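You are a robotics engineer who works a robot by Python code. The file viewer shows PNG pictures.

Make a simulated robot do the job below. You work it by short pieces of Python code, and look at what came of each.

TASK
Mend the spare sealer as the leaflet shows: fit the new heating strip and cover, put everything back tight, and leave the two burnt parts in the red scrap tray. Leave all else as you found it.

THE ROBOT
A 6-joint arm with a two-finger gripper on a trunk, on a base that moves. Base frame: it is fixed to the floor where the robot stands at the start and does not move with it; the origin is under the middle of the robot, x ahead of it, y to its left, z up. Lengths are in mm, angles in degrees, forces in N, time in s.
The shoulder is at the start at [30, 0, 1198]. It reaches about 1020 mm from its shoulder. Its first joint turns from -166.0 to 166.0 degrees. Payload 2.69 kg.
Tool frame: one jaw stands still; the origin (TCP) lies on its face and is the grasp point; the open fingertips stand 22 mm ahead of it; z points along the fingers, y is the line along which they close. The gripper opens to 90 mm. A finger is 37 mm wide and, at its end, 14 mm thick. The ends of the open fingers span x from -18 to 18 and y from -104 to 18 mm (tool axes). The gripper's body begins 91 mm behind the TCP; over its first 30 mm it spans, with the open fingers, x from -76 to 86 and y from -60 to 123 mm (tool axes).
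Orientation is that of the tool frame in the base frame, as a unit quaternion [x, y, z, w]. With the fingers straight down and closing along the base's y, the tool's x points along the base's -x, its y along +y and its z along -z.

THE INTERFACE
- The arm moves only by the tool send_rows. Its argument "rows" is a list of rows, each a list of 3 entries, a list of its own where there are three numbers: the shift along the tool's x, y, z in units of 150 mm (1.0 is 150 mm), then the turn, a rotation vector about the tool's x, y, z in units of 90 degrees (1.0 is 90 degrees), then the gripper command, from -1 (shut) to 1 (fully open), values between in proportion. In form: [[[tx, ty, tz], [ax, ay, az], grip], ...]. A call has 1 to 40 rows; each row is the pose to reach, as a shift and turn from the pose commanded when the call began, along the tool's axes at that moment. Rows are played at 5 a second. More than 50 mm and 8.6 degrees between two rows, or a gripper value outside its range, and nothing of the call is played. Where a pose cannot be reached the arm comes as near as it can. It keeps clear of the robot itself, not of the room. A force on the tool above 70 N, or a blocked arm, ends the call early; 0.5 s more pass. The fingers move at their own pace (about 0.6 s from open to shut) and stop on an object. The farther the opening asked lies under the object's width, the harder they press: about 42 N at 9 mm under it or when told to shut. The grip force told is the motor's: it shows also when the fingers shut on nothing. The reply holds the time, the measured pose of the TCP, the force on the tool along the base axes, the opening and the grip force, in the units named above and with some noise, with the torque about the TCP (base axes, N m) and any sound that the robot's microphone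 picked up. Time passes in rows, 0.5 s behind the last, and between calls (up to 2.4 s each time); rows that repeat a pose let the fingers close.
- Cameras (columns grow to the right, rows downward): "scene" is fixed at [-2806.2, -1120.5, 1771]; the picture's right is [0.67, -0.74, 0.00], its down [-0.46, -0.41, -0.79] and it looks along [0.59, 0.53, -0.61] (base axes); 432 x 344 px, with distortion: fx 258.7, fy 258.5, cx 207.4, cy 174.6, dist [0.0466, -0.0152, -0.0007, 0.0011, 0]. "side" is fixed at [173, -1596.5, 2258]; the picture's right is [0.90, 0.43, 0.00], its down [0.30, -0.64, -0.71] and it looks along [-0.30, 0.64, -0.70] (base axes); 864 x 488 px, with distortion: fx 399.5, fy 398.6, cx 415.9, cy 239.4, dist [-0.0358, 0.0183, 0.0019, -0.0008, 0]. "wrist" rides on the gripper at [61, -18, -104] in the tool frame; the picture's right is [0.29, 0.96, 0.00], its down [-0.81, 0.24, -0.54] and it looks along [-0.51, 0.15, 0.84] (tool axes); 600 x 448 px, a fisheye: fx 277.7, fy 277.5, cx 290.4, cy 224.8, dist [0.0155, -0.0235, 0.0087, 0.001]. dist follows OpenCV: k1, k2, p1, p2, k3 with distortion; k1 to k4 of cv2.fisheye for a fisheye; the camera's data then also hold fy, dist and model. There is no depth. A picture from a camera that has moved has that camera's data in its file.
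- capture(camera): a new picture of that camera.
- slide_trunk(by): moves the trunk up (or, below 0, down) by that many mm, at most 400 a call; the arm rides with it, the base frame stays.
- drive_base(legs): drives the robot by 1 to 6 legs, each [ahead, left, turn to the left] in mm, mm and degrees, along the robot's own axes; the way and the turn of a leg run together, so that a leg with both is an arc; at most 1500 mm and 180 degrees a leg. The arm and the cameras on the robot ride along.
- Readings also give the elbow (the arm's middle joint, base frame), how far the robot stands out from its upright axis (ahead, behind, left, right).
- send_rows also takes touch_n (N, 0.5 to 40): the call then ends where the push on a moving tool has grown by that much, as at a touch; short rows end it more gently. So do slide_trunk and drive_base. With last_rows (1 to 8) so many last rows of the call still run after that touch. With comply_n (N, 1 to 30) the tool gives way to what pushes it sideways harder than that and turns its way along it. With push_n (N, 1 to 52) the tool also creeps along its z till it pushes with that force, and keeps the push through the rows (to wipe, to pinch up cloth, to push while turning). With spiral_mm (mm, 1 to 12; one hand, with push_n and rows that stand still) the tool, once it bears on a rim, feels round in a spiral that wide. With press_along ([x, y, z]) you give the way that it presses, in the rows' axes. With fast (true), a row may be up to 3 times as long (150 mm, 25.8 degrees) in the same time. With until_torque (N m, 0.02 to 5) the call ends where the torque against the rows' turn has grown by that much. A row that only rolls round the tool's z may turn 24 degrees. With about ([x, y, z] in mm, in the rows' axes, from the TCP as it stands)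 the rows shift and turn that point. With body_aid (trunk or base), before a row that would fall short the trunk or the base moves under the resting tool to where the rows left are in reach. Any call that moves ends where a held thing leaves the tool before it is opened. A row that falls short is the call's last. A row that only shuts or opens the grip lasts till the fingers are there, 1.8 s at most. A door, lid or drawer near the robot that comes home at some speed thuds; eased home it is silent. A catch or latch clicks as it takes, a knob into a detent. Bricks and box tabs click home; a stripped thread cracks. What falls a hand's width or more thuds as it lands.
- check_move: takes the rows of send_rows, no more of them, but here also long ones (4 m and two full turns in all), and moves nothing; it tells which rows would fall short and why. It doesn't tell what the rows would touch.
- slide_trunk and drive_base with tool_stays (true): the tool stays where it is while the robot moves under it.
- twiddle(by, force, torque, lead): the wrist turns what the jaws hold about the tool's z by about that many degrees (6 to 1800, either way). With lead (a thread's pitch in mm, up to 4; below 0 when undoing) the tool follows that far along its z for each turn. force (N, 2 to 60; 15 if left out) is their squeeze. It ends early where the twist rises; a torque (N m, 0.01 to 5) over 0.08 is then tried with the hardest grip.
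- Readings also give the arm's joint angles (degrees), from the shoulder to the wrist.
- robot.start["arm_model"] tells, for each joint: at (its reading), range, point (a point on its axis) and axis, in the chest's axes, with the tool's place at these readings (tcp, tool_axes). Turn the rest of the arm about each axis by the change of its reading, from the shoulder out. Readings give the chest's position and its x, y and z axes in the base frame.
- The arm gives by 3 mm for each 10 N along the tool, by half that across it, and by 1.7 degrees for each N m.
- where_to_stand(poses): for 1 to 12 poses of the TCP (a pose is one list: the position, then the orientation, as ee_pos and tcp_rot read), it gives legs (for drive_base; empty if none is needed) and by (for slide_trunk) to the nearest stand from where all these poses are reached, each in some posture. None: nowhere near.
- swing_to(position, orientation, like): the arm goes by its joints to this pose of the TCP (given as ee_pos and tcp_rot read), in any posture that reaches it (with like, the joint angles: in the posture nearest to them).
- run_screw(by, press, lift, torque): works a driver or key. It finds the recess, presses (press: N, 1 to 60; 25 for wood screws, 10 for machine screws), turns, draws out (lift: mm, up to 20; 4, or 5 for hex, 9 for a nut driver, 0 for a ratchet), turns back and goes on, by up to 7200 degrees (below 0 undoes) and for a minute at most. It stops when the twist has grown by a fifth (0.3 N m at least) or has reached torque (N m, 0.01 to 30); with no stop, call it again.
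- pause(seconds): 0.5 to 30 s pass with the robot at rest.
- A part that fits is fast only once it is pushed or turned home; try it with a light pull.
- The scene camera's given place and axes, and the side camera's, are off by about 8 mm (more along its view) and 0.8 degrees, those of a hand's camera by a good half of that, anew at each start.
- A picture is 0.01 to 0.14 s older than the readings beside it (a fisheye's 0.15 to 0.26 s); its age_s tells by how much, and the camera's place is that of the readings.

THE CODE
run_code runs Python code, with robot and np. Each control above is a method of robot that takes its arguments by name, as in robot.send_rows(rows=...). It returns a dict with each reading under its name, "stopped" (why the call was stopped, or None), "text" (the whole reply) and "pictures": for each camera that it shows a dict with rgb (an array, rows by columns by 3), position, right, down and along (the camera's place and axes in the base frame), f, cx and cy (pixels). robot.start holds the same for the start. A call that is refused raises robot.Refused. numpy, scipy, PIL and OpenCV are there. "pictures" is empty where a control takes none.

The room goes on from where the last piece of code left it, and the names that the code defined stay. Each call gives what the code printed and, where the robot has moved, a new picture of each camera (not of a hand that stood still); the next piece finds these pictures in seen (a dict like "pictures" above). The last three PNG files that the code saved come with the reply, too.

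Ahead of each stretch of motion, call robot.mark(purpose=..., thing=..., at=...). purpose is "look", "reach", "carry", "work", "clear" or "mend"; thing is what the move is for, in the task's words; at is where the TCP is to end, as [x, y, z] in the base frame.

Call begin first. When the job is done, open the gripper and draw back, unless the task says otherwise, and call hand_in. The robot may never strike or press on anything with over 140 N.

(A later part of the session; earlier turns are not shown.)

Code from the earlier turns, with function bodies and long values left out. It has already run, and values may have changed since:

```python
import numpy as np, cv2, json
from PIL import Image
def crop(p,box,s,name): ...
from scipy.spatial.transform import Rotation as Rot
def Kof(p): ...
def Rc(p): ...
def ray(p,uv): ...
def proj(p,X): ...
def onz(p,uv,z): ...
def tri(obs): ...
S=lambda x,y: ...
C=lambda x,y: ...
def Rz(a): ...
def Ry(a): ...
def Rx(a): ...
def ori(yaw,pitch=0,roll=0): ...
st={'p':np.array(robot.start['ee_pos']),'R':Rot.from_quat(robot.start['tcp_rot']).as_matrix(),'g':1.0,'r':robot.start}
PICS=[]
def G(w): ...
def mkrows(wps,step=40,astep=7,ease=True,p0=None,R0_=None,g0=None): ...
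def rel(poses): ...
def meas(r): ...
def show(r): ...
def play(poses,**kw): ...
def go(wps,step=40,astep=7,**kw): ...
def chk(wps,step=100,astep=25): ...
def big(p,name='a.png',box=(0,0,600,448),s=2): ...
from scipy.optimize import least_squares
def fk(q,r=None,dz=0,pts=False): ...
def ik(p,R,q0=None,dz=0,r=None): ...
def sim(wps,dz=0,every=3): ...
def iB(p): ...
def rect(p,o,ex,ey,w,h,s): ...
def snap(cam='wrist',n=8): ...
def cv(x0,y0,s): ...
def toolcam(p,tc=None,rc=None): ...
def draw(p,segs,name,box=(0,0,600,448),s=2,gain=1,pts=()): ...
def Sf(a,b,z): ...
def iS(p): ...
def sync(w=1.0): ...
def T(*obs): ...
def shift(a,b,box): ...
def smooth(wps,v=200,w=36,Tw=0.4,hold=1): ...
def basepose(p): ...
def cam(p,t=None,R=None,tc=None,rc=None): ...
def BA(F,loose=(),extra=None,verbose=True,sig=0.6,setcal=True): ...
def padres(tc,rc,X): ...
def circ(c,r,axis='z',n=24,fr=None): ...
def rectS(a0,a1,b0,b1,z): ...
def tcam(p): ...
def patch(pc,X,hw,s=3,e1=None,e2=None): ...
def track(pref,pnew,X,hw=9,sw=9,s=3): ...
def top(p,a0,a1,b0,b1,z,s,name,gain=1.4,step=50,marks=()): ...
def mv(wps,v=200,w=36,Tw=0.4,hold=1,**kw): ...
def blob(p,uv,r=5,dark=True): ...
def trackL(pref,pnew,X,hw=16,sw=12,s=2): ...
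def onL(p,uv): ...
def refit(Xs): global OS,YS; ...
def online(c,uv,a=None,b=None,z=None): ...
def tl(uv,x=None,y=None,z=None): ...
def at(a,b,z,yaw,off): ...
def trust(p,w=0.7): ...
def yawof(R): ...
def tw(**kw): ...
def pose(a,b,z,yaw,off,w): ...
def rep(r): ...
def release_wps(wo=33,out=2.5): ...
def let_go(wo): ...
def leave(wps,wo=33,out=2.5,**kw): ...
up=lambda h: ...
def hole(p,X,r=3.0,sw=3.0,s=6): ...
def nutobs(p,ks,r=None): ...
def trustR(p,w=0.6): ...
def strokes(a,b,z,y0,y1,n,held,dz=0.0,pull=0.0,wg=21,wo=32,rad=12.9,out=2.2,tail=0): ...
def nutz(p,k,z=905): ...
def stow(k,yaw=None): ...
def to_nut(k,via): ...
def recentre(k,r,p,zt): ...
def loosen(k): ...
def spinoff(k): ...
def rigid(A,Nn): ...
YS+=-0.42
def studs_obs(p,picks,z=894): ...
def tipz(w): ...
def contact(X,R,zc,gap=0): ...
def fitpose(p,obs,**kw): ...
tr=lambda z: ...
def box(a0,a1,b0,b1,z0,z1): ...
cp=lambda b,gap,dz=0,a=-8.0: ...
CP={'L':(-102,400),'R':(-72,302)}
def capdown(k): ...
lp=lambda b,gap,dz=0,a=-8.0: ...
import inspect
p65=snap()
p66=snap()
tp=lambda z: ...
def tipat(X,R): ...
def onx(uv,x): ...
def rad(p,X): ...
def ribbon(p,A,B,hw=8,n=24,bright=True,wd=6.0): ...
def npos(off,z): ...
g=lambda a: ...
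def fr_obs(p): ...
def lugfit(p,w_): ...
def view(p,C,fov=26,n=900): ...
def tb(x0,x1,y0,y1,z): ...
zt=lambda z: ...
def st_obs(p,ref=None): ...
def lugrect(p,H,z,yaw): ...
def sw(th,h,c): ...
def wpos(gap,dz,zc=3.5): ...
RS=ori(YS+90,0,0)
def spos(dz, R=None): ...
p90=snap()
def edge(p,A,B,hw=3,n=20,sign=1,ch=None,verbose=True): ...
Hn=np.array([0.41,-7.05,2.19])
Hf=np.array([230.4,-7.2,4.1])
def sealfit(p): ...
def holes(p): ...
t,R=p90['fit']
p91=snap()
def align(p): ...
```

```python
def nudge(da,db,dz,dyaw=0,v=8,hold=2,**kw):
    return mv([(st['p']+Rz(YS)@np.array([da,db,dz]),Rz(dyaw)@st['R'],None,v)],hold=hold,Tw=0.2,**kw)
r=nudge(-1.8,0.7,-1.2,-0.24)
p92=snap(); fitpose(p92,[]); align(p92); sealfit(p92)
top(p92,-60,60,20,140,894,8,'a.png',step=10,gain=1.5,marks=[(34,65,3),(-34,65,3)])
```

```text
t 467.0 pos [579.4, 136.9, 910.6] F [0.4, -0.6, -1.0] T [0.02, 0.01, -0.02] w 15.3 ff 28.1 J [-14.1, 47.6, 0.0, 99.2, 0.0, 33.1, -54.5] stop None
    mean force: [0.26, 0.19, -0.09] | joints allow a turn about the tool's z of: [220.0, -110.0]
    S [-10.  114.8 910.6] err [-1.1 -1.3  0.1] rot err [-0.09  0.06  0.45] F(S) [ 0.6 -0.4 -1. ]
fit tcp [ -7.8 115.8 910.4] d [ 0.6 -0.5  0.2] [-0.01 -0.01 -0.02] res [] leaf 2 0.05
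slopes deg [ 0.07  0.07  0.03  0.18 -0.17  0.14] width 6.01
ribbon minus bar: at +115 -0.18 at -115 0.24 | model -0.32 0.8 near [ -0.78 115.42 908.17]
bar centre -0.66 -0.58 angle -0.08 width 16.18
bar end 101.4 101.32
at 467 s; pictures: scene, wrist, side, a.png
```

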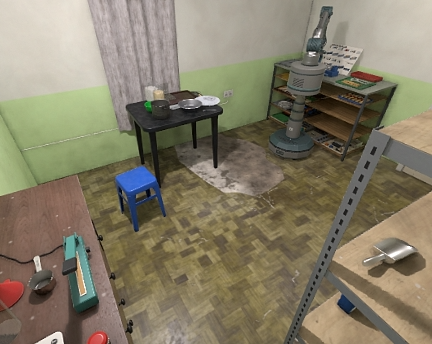

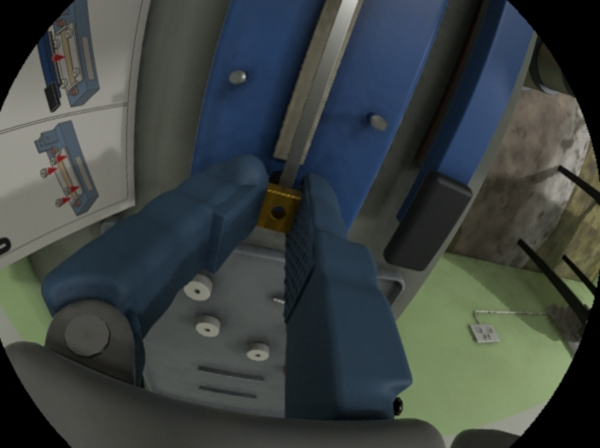

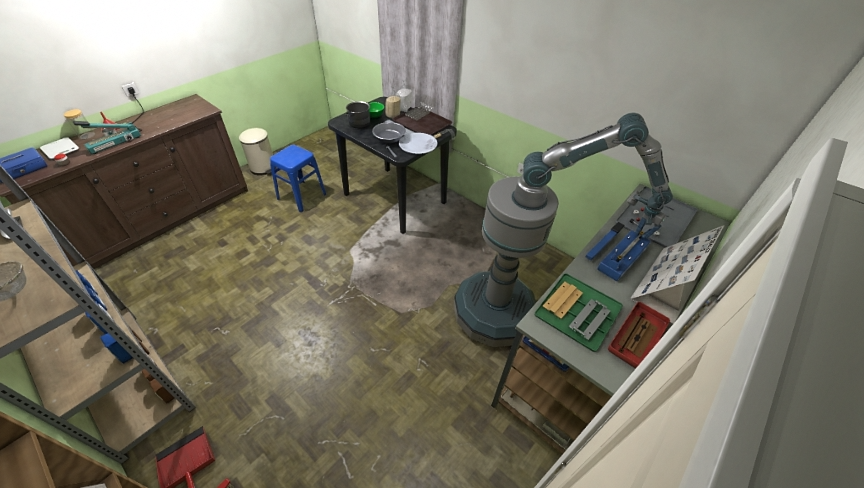

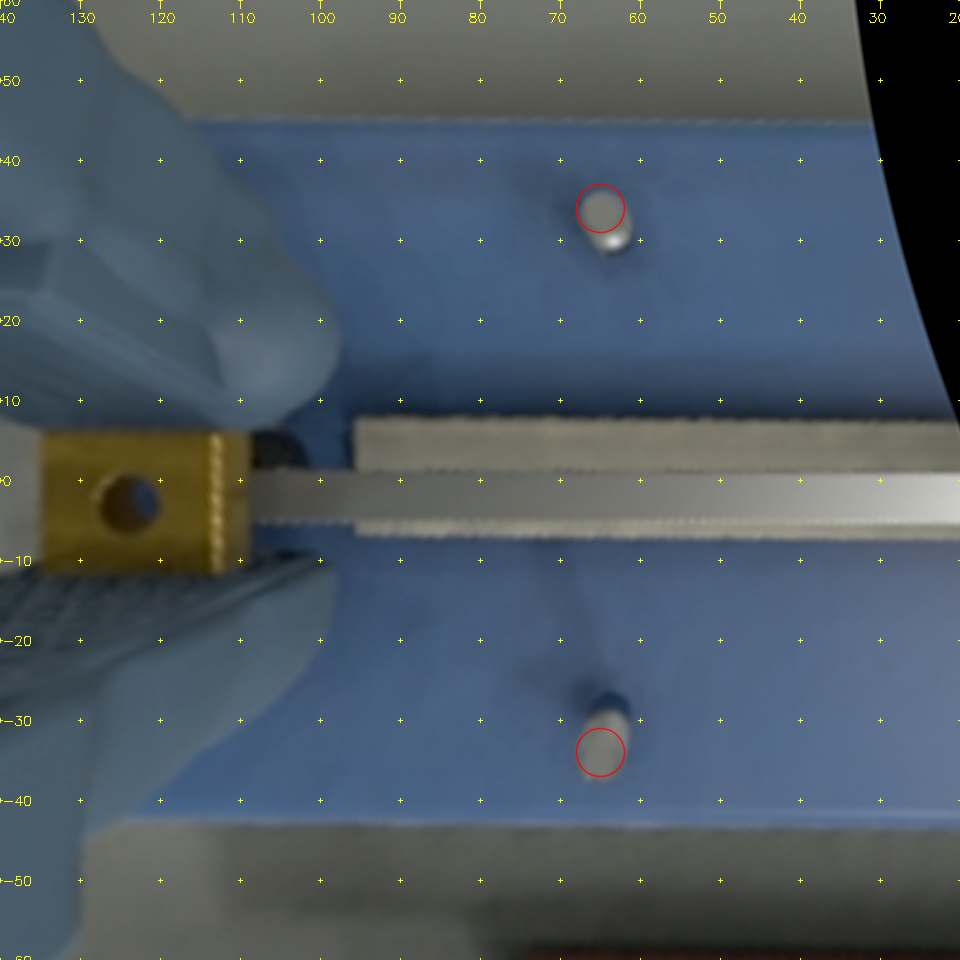

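```python
robot.mark(purpose='carry',thing='new heating strip',at=(st['p']+[0,0,-13]).tolist())
r=mv([(st['p']+Rz(YS)@np.array([0,-0.4,-2]),None,None,8),(st['p']+Rz(YS)@np.array([0,-0.4,-14]),None,None,8)],touch_n=2.2,hold=2,Tw=0.2)
p93=snap(); fitpose(p93,[]); align(p93)
im=np.hstack([g(p92['rgb'][0:260,200:380]),g(p93['rgb'][0:260,200:380])]); Image.fromarray(im).resize((1440,1040),Image.BICUBIC).save('a.png')
ps=snap('side'); Image.fromarray(g(ps['rgb'][190:290,585:685])).resize((1000,1000),Image.BICUBIC).save('b.png')
```

```text
t 469.8 pos [580.9, 137.4, 898.1] F [-0.3, 0.6, 1.1] T [0.06, 0.02, 0.0] w 15.3 ff 27.8 J [-14.0, 48.9, 0.0, 99.1, 0.0, 31.9, -54.7] stop stopped in row 11: the force on the tool changed by as much as was asked; the commanded pose now lies on the row's line, as far along as the tool got
    joints allow a turn about the tool's z of: [220.0, -110.0] | stopped in row 11: the force on the tool changed by as much as was asked; the commanded pose now lies on the row's line, as far along as the tool got
    S [ -8.8 115.9 898.1] err [0.1 0.1 1.6] rot err [-0.03  0.16  0.45] F(S) [-0.5  0.4  1.1]
fit tcp [ -7.7 114.9 897.7] d [ 0.4 -1.2 -0.2] [-0.01  0.01 -0.04] res [] leaf 2 0.06
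slopes deg [ 0.22  0.12  0.15  0.22 -0.34  0.1 ] width 6.21
ribbon minus bar: at +115 -0.47 at -115 0.72 | model -0.42 0.92 near [ -0.62 114.54 895.49]
at 470 s; pictures: scene, wrist, side, a.png, b.png
```

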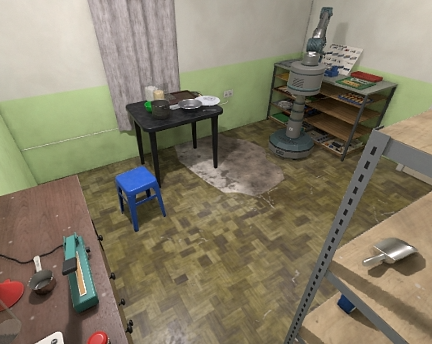

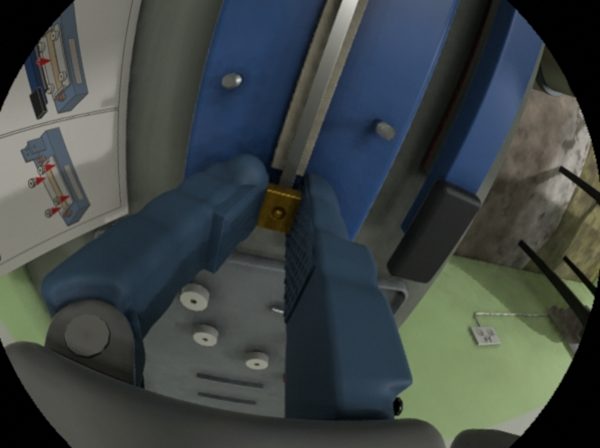

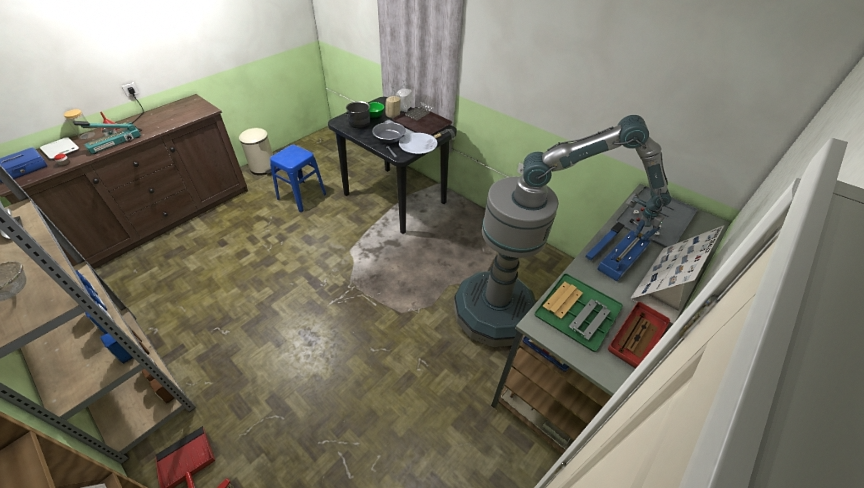

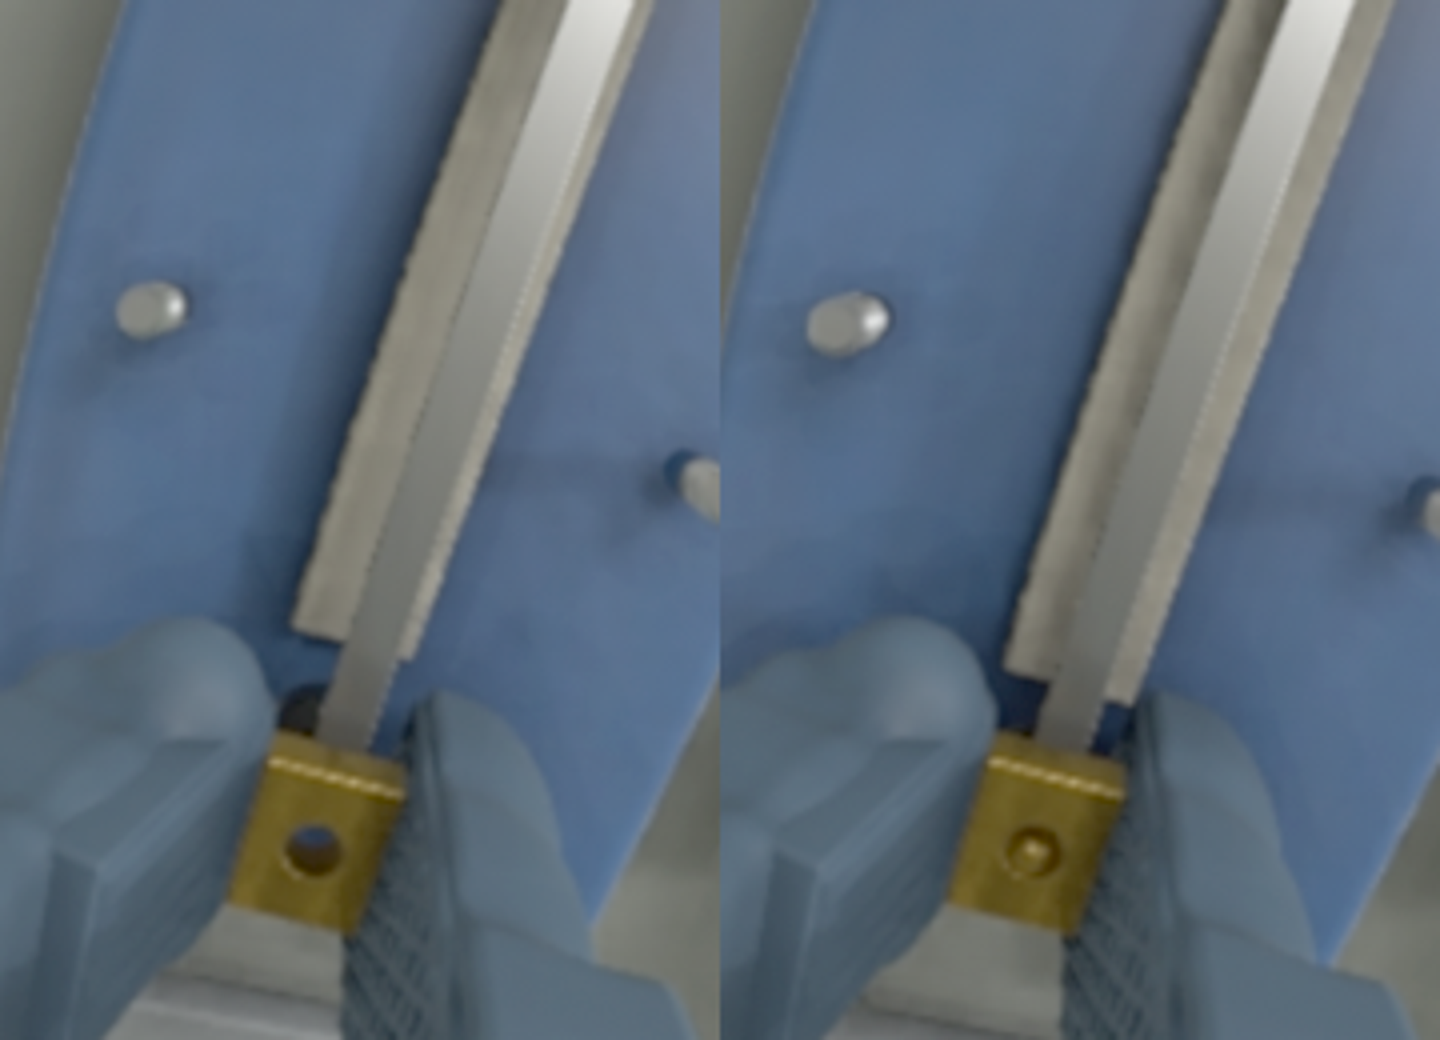

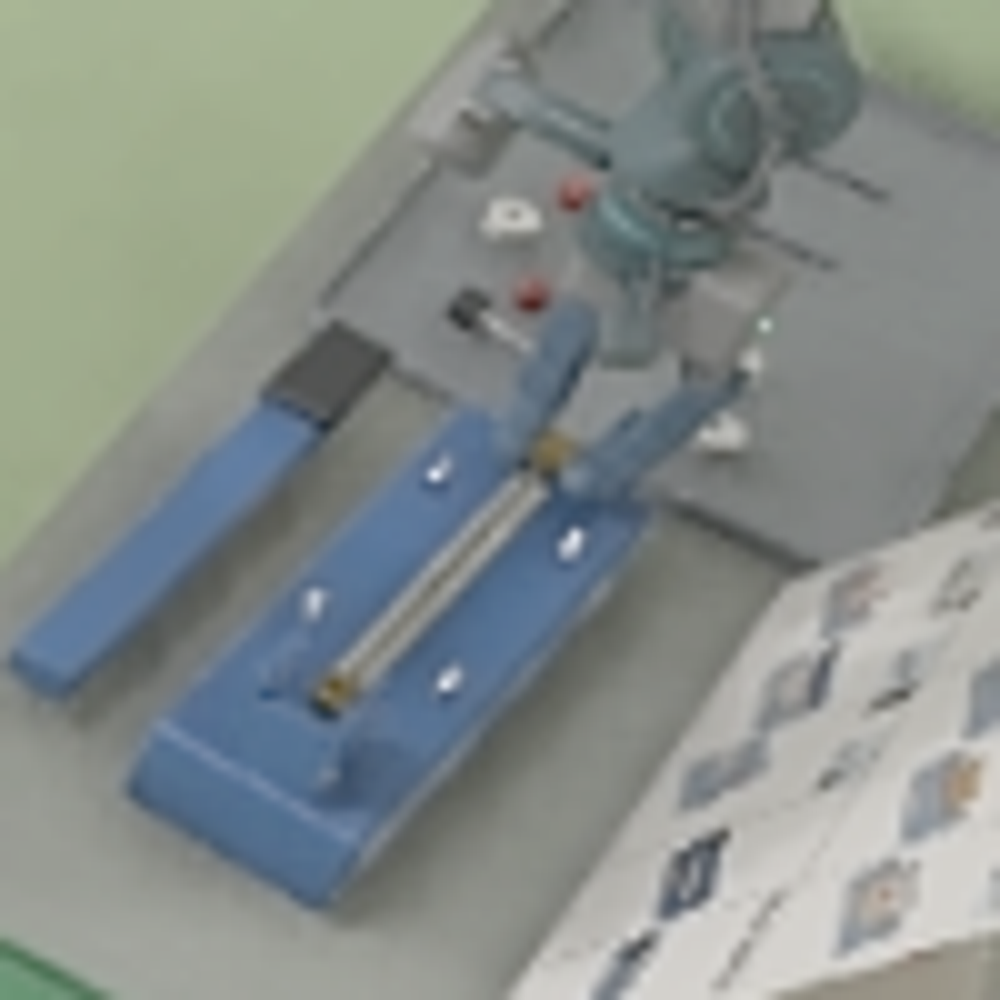

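```python
p_,R_=st['p'].copy(),st['R'].copy()
robot.mark(purpose='clear',thing='new heating strip',at=up(35).tolist())
r=play([(p_+[0,0,0.5],R_,G(14)),(p_+[0,0,0.5]+R_[:,1]*0.8,R_,G(18)),(p_+[0,0,1]+R_[:,1]*2,R_,G(23)),(p_+[0,0,1]+R_[:,1]*2,R_,G(23))])
p94=snap(); fitpose(p94,[])
for z in (889,892): print(z,hole(p94,Sf(0,115,z),r=2.9,sw=3)[1:]); 
ims=[g(p['rgb'][130:260,220:350]) for p in (p94,PICS[59],PICS[60],PICS[61],PICS[62],PICS[65])]
Image.fromarray(np.vstack([np.hstack(ims[:3]),np.hstack(ims[3:])])).resize((1560,1040),Image.BICUBIC).save('a.png')
draw(cam(p94),box(-8,8,105,125,882,889)+[circ((0,115,897),2.5)],'b.png',box=(200,100,380,280),s=5,gain=1.5)
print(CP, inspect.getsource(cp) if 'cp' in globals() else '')
```

```text
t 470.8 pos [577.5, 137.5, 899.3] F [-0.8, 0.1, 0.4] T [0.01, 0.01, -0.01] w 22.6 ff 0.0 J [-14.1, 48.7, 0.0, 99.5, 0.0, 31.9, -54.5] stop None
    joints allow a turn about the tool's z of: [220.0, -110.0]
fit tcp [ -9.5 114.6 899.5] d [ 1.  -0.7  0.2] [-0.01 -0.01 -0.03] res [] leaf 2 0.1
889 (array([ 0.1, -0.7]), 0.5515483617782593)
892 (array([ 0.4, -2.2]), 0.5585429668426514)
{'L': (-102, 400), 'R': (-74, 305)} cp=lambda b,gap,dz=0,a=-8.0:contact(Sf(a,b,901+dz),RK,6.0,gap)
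at 471 s; pictures: scene, wrist, side, a.png, b.png
```

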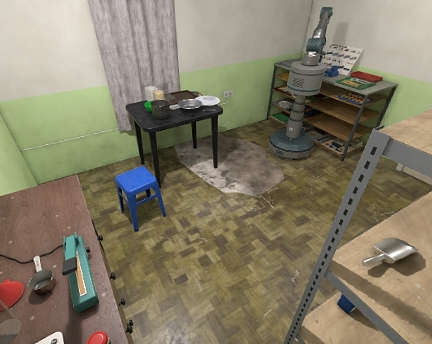

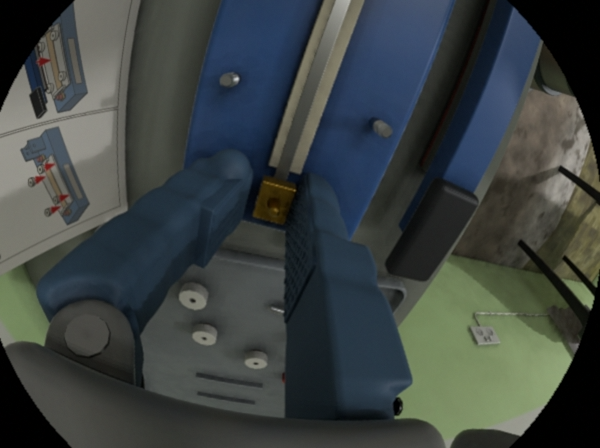

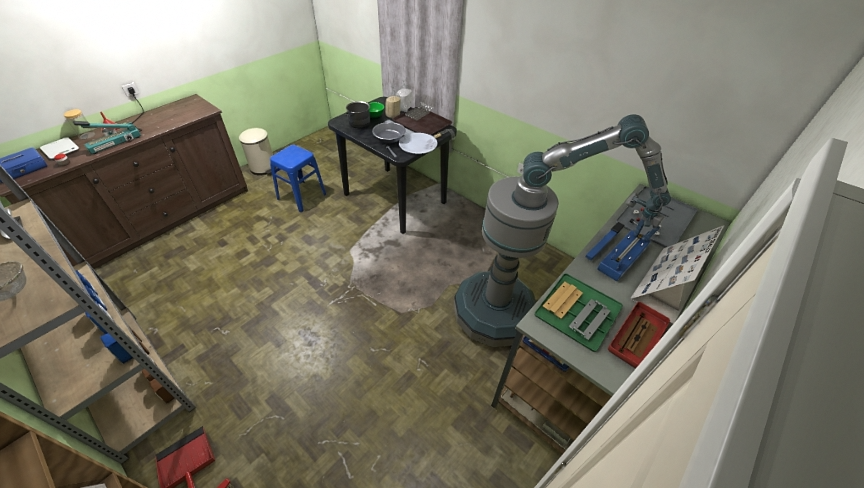

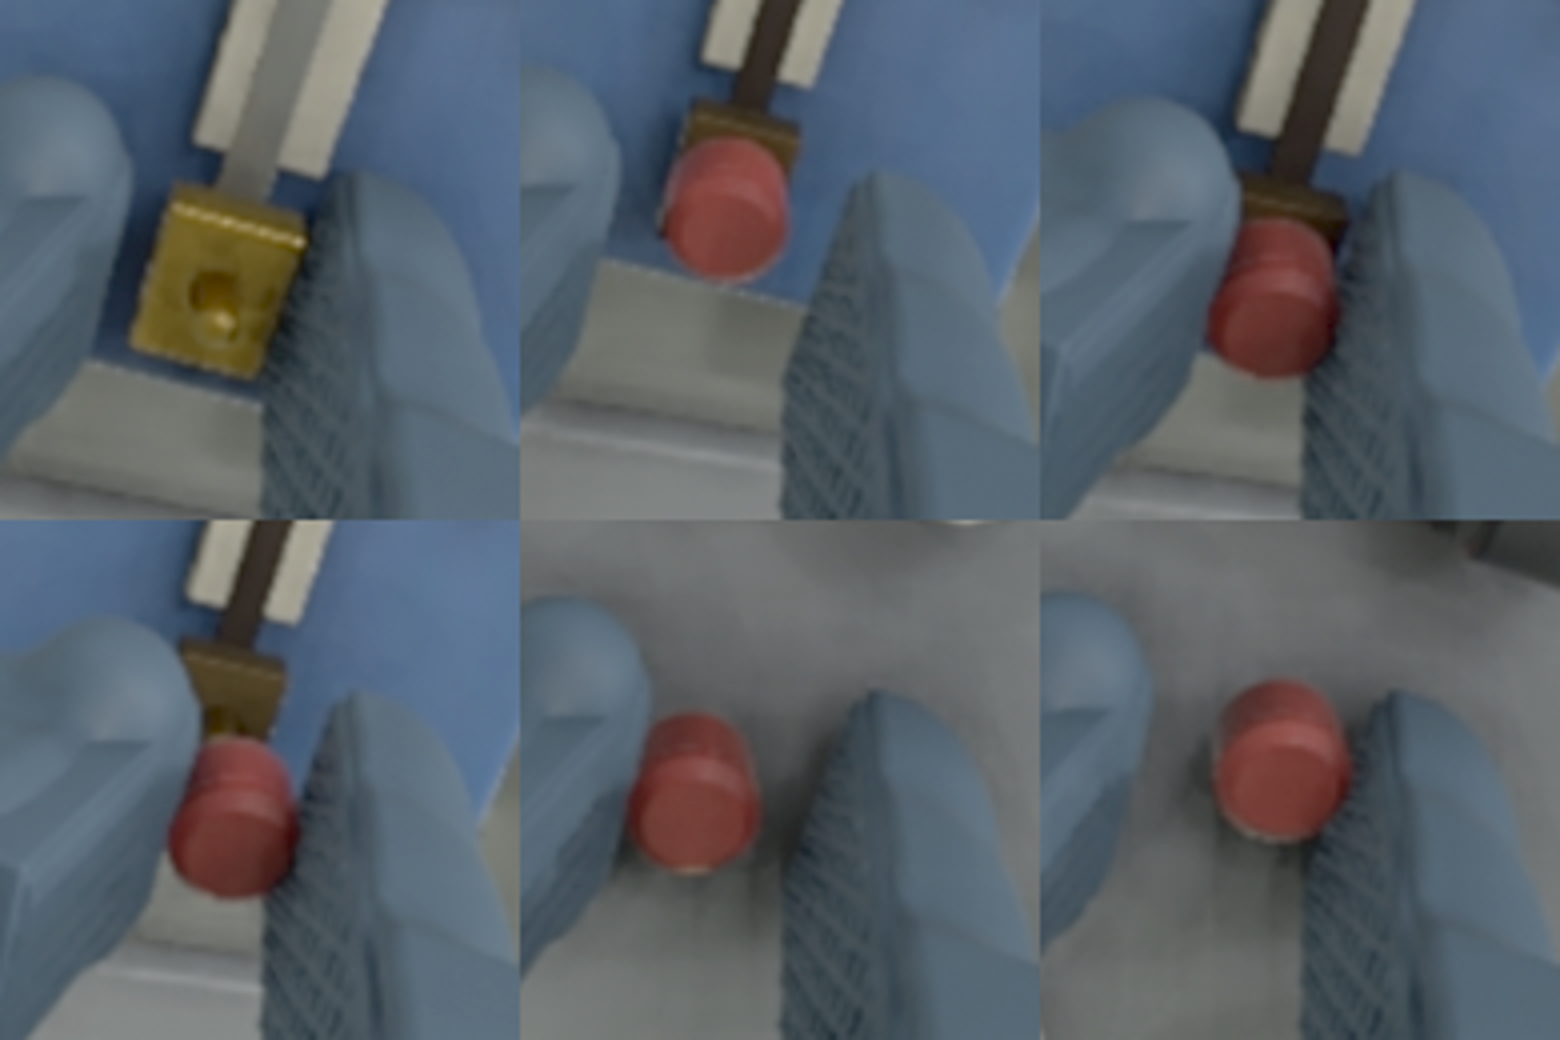

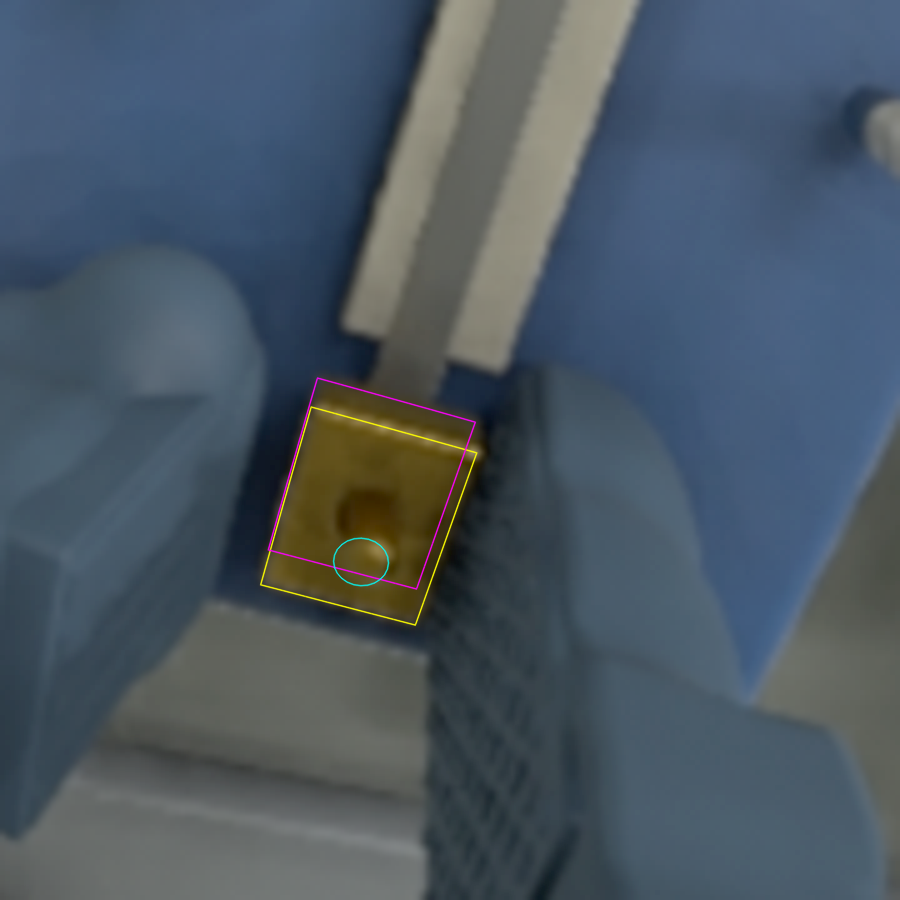

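```python
c1=edge(p94,(3,30,883),(3,92,883),hw=1.8,sign=-1,ch=(1,0,-1)); c2=edge(p94,(-3,30,883),(-3,92,883),hw=1.8,sign=1,ch=(1,0,-1)); sealfit(p94)
RCp=ori(YS+90,0,13); CAPZ=838.8
def cpick(C,gap,dz): # fixed pad at the cap's side, 2 mm under its top
    return contact(Sf(C[0]-8,C[1],CAPZ-2+dz),RCp,9.4,gap)
C1=np.array([-74.,301.])
print(iS(cpick(C1,0,0)))
trust(p94,.7)
robot.mark(purpose='reach',thing='red cap',at=cpick(C1,2,0).tolist())
r=mv([(up(28),None,None,90),(Sf(-45,215,915),ori(YS+90,0,8),G(26)),(cpick(C1,3.5,40),RCp,None),(cpick(C1,3.5,24),None,None,70)],v=200,hold=2)
p95=snap(); fitpose(p95,[])
top(p95,-130,-20,250,360,CAPZ,8,'a.png',step=10,gain=1.4,marks=[(C1[0],C1[1],6),(C1[0],C1[1],8)])
```

```text
edge [  2.69  30.   883.  ] [  2.84  92.   883.  ] dir 89.86 res 0.08 19
edge [ -3.45  30.   883.  ] [ -3.16  92.   883.  ] dir 89.73 res 0.07 19
bar centre -1.15 -1.06 angle -0.1 width 16.19
bar end 101.04 102.62
[-79.89 301.   845.96]
t 473.4 pos [577.5, 339.1, 869.5] F [-0.1, 0.0, 0.2] T [0.01, -0.03, -0.02] w 25.3 ff 0.1 J [-28.2, 63.7, 0.0, 71.4, 11.8, 53.8, -48.6] stop None
    mean force: [-0.21, 0.29, 0.03] | joints allow a turn about the tool's z of: [220.0, -120.0]
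    S [-86.  302.2 869.5] err [-2.7  1.2 -1.2] rot err [-0.15 -0.07  0.75] F(S) [-0.1 -0.   0.2]
at 473 s; pictures: scene, wrist, side, a.png
```

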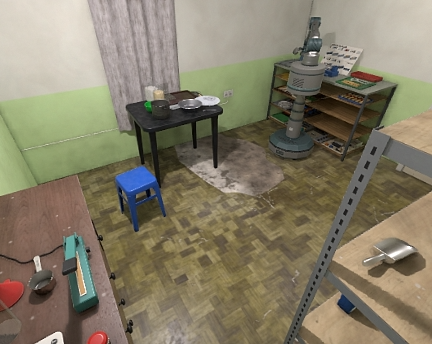

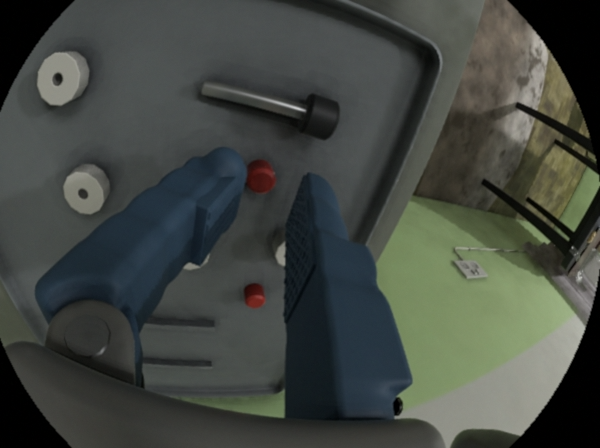

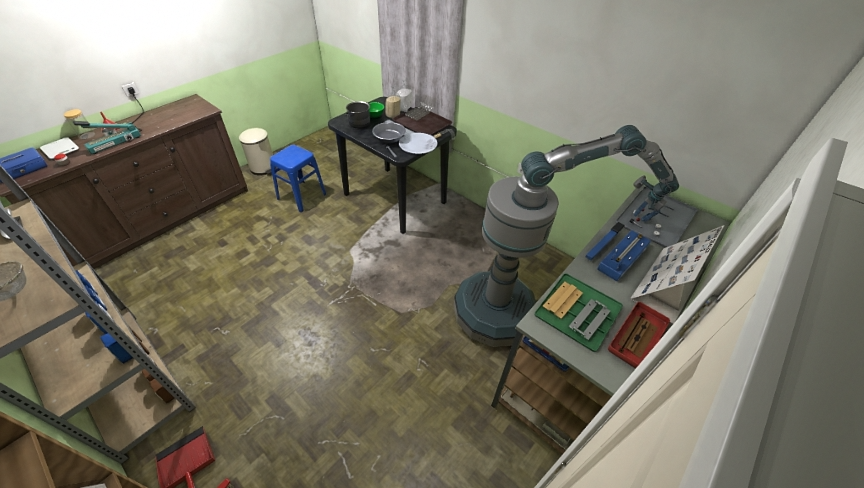

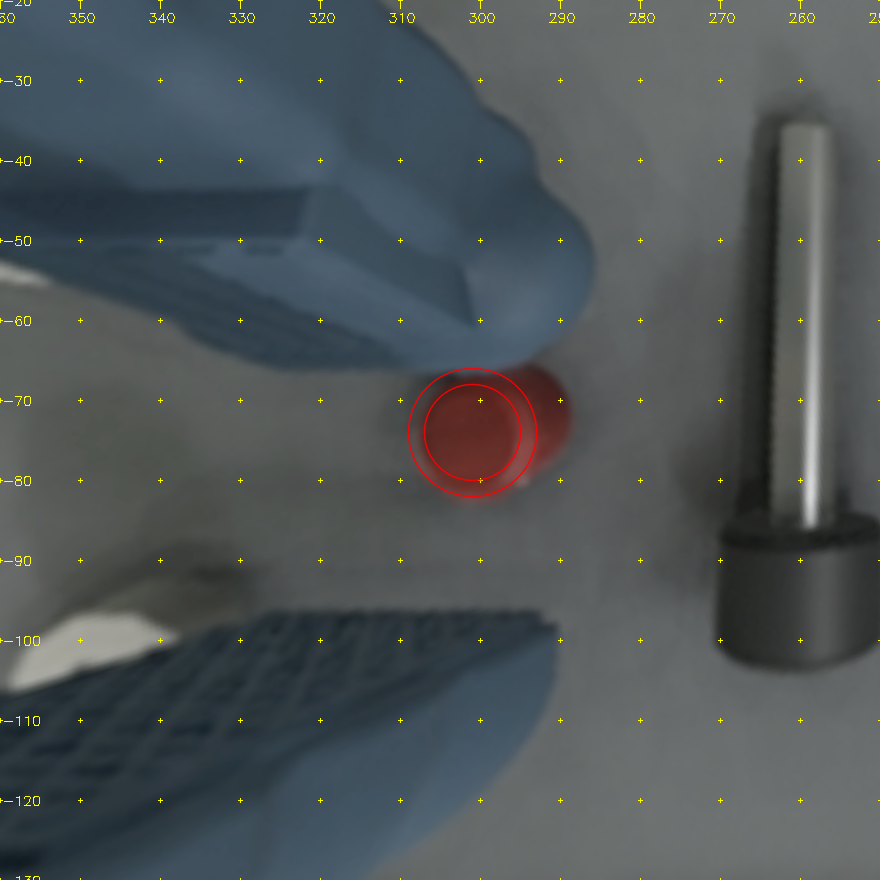

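```python
from scipy.optimize import minimize
from scipy.spatial import ConvexHull
def cappts(top_,ax,rad_=7.9,h=14.5,ch=2.0):
    ax=ax/np.linalg.norm(ax); e1=np.cross(ax,[1,0.3,0]);e1/=np.linalg.norm(e1);e2=np.cross(ax,e1); t=np.linspace(0,2*np.pi,48,endpoint=False); C=np.outer(np.cos(t),e1)+np.outer(np.sin(t),e2)
    return np.vstack([top_+C*(rad_-ch),top_-ax*ch+C*rad_,top_-ax*h+C*rad_])
def redcontour(p,uv0,rad_=26,s=4):
    x0,y0=int(uv0[0]-rad_),int(uv0[1]-rad_); im=cv2.resize(p['rgb'][y0:y0+2*rad_,x0:x0+2*rad_].astype(np.float32),None,fx=s,fy=s,interpolation=cv2.INTER_CUBIC)
    q=(im[...,0]-im[...,1])/(im.sum(2)+20); hi=np.percentile(q[q>0.1],50); m=(q>hi*0.45).astype(np.uint8)
    cs=max(cv2.findContours(m,cv2.RETR_EXTERNAL,cv2.CHAIN_APPROX_NONE)[0],key=len)[:,0,:]
    return (cs+.5)/s-.5+[x0,y0]
def capfit(c,pts,top0,ax0,free,name=None,p=None,**dims):
    """free: list of ('t',vec) or ('r',vec) or ('d',key)"""
    def un(x):
        t=np.array(top0,float);a=np.array(ax0,float);d=dict(dims)
        for v,(k,w_) in zip(x,free):
            if k=='t': t=t+v*np.array(w_)
            elif k=='r': a=Rot.from_rotvec(np.radians(v)*np.array(w_)).apply(a)
            else: d[w_]=d[w_]+v
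        return t,a,d
    def f(x):
        t,a,d=un(x); uv=proj(c,cappts(t,a,**d)); E=ConvexHull(uv).equations; return (pts@E[:,:2].T+E[:,2]).max(1)
    s=least_squares(f,np.zeros(len(free)),loss='cauchy',f_scale=0.4,diff_step=None,x_scale=1.0); t,a,d=un(s.x)
    print('capfit',s.x.round(2),'res',np.median(np.abs(s.fun)).round(2))
    if name:
        uv=proj(c,cappts(t,a,**d)); H=uv[ConvexHull(uv).vertices]; m=uv.mean(0).astype(int); b=(m[0]-35,m[1]-35); im=cv2.resize(g(p['rgb'][b[1]:b[1]+70,b[0]:b[0]+70]),None,fx=10,fy=10,interpolation=cv2.INTER_CUBIC)
        cv2.polylines(im,[np.int32((H-b+.5)*10)],True,(255,255,0),1); cv2.polylines(im,[np.int32((uv[:48]-b+.5)*10)],True,(0,255,255),1); Image.fromarray(im).save(name)
    return t,a,d
EA,EB=Rz(YS)[:,0],Rz(YS)[:,1]; EZ=np.array([0,0,1.])
for p,X in [(PICS[59],Sf(0,115,903.5)),(PICS[65],Sf(-74,301,CAPZ)),(p95,Sf(-74,301,CAPZ))]:
    pts=redcontour(p,proj(cam(p),X-[0,0,6])); t,a,d=capfit(cam(p),pts,X,EZ,[('t',EA),('t',EB),('d','rad_'),('d','h')],name='a.png',p=p,rad_=7.9,h=14.5,ch=2.0); print(iS(t).round(1),d)
```

```text
capfit [ 0.19 -0.71 -0.1   2.23] res 0.23
[  0.2 114.3 903.5] {'rad_': np.float64(7.7959838570538675), 'h': np.float64(16.726086748232202), 'ch': 2.0}
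capfit [-0.11 -1.37  0.08 -2.96] res 0.36
[-74.1 299.6 838.8] {'rad_': np.float64(7.979773912186891), 'h': np.float64(11.538433506710927), 'ch': 2.0}
capfit [-1.09 -0.06 -0.38 -1.4 ] res 0.2
[-75.1 300.9 838.8] {'rad_': np.float64(7.515492172235237), 'h': np.float64(13.104115973689167), 'ch': 2.0}
at 473 s; pictures: a.png
```

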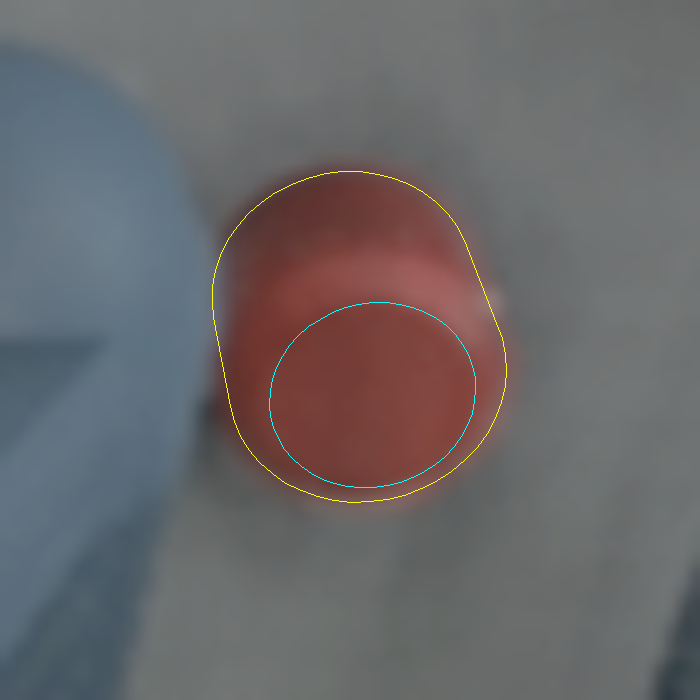

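```python
trust(p95,.85);trustR(p95,.8); C1=np.array([-74.9,300.7])
robot.mark(purpose='reach',thing='red cap',at=cpick(C1,0,0).tolist())
r=mv([(cpick(C1,2.5,7),RCp,G(21.5),40),(cpick(C1,2,-2.5),None,None,10)],touch_n=2.2,hold=1,Tw=0.2)
zc_=iS(st['p'])[2]; P=cpick(C1,0,0); P[2]=zc_-0.2
r=play([(P+RCp[:,1]*0.5,RCp,G(18)),(P,RCp,G(14)),(P,RCp,G(6)),(P,RCp,G(6)),(P,RCp,G(6))])
p96=snap(); fitpose(p96,[])
if r['grip_width']>12.5 and r['finger_force']>20:
    robot.mark(purpose='carry',thing='red cap',at=up(40).tolist())
    RI=ori(YS+90,0,13)
    r=mv([(up(45),None,None,90),(Sf(-40,200,935),None,None),(Sf(-6,125,935),None,None),(Sf(-6,115,926),None,None,60)],v=200,hold=2)
    p97=snap(); fitpose(p97,[])
    im=np.hstack([g(p96['rgb'][140:260,220:340]),g(p97['rgb'][140:260,220:340])]); Image.fromarray(im).resize((1440,720),Image.BICUBIC).save('a.png')
```

```text
t 475.7 pos [578.1, 336.5, 847.0] F [-0.3, -0.1, 0.1] T [0.01, 0.01, 0.01] w 21.4 ff 0.0 J [-27.8, 65.9, 0.0, 70.9, 12.9, 52.0, -49.2] stop stopped in row 8: the force on the tool changed by as much as was asked; the commanded pose now lies on the row's line, as far along as the tool got
    joints allow a turn about the tool's z of: [220.0, -120.0] | stopped in row 8: the force on the tool changed by as much as was asked; the commanded pose now lies on the row's line, as far along as the tool got
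    S [-84.5 300.  847. ] err [-1.8 -0.7  3.1] rot err [ 0.27  0.12 -0.39] F(S) [-0.2 -0.2  0.1]
t 477.2 pos [581.6, 335.6, 846.5] F [-1.1, 1.1, 1.5] T [-0.01, 0.06, -0.03] w 13.6 ff 33.0 J [-27.6, 66.4, 0.0, 69.9, 12.7, 52.8, -49.1] stop None
    mean force: [-1.21, 0.84, 1.5] | joints allow a turn about the tool's z of: [220.0, -120.0]
t 479.9 pos [581.5, 134.9, 925.4] F [-0.6, 0.1, 0.4] T [0.01, -0.04, -0.02] w 13.6 ff 32.6 J [-10.8, 50.8, 0.0, 89.6, 9.3, 50.8, -64.0] stop None
    mean force: [0.36, -0.32, -0.3] | joints allow a turn about the tool's z of: [230.0, -100.0]
    S [ -7.3 113.8 925.4] err [-1.3 -1.2 -0.6] rot err [ 0.09  0.24 -0.27] F(S) [-0.6 -0.1  0.4]
fit tcp [ -6.1 112.8 925.3] d [ 0.4 -1.  -0.3] [-0.01  0.01 -0.04] res [] leaf 1 0.11
at 480 s; pictures: scene, wrist, side, a.png
```

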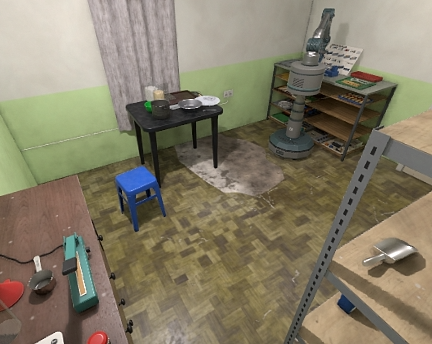

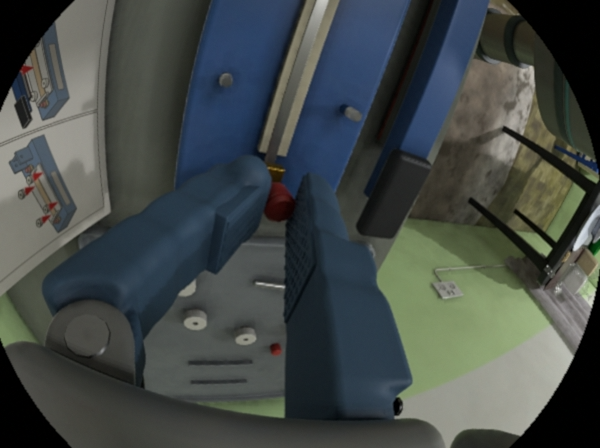

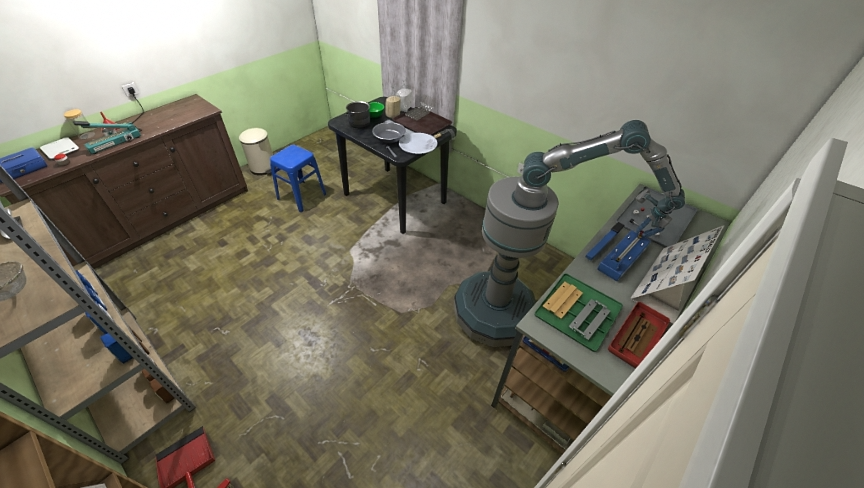

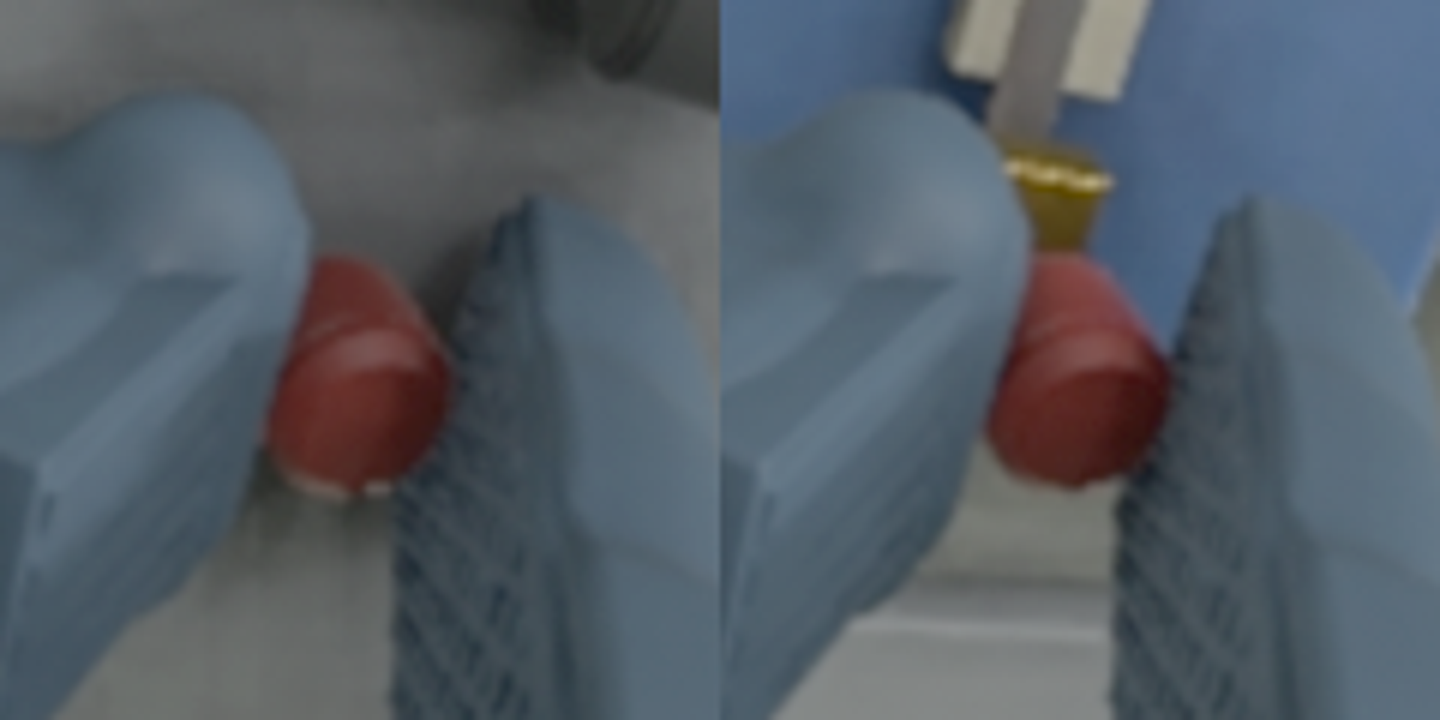

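```python
def capintool(p,C):
    t,R=p['fit']; X=Sf(C[0],C[1],CAPZ); c=cam(p)
    pts=redcontour(p,proj(c,X-[0,0,6]))
    # leave out the side hidden by the moving finger
    u0=proj(c,X-[0,0,6]); keep=(pts[:,0]-u0[0])*0.96+(pts[:,1]-u0[1])*0.28>-9
    tt,a,d=capfit(c,pts[keep],X,EZ,[('t',EA),('t',EB),('r',EB)],name='a.png',p=p,rad_=7.65,h=14.0,ch=2.0)
    print('tcp',iS(t).round(1),'cap top',iS(tt).round(1),'axis',(a@Rz(YS)).round(3)); return R.T@(tt-t),R.T@a
Ct,Ca=capintool(p96,C1); print(Ct.round(2),Ca.round(3))
def postfit(p,sgn=1):
    e1=edge(p,(8,sgn*50,881),(8,sgn*92,881),sign=sgn,verbose=False); e2=edge(p,(-8,sgn*50,881),(-8,sgn*92,881),sign=-sgn,ch=(1,0,-1),verbose=False)
    print('bar centre a',((e1[0][0]+e2[0][0])/2).round(2),((e1[1][0]+e2[1][0])/2).round(2))
    for a in (34,-34): print('stud',track(p92,p,Sf(a-0.4,sgn*65-0.2,893),hw=5,sw=4)[1:])
postfit(p97); t,R=p97['fit']; print('cap top now',iS(t+R@Ct).round(2),'bottom',iS(t+R@(Ct-14.5*Ca)).round(2))
draw(cam(p97),box(-8,8,105,125,882,889)+[circ((34,65,894),3),circ((-34,65,894),3),rectS(-8,8,-100,101.3,881)],'b.png',box=(180,40,400,260),s=5,gain=1.5)
```

```text
capfit [-2.45  0.3  -6.8 ] res 0.52
tcp [-80.7 300.2 846.6] cap top [-77.3 301.  838.8] axis [-0.12 -0.    0.99]
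[-0.78 -5.03  6.8 ] [-0.    0.34 -0.94]
bar centre a -0.85 -0.79
stud (array([ 0.9 , -0.68]), 0.6120755076408386)
stud (array([ 1.11, -0.4 ]), 0.8885811567306519)
cap top now [ -2.73 113.6  917.51] bottom [ -0.99 113.6  903.11]
at 480 s; pictures: a.png, b.png
```

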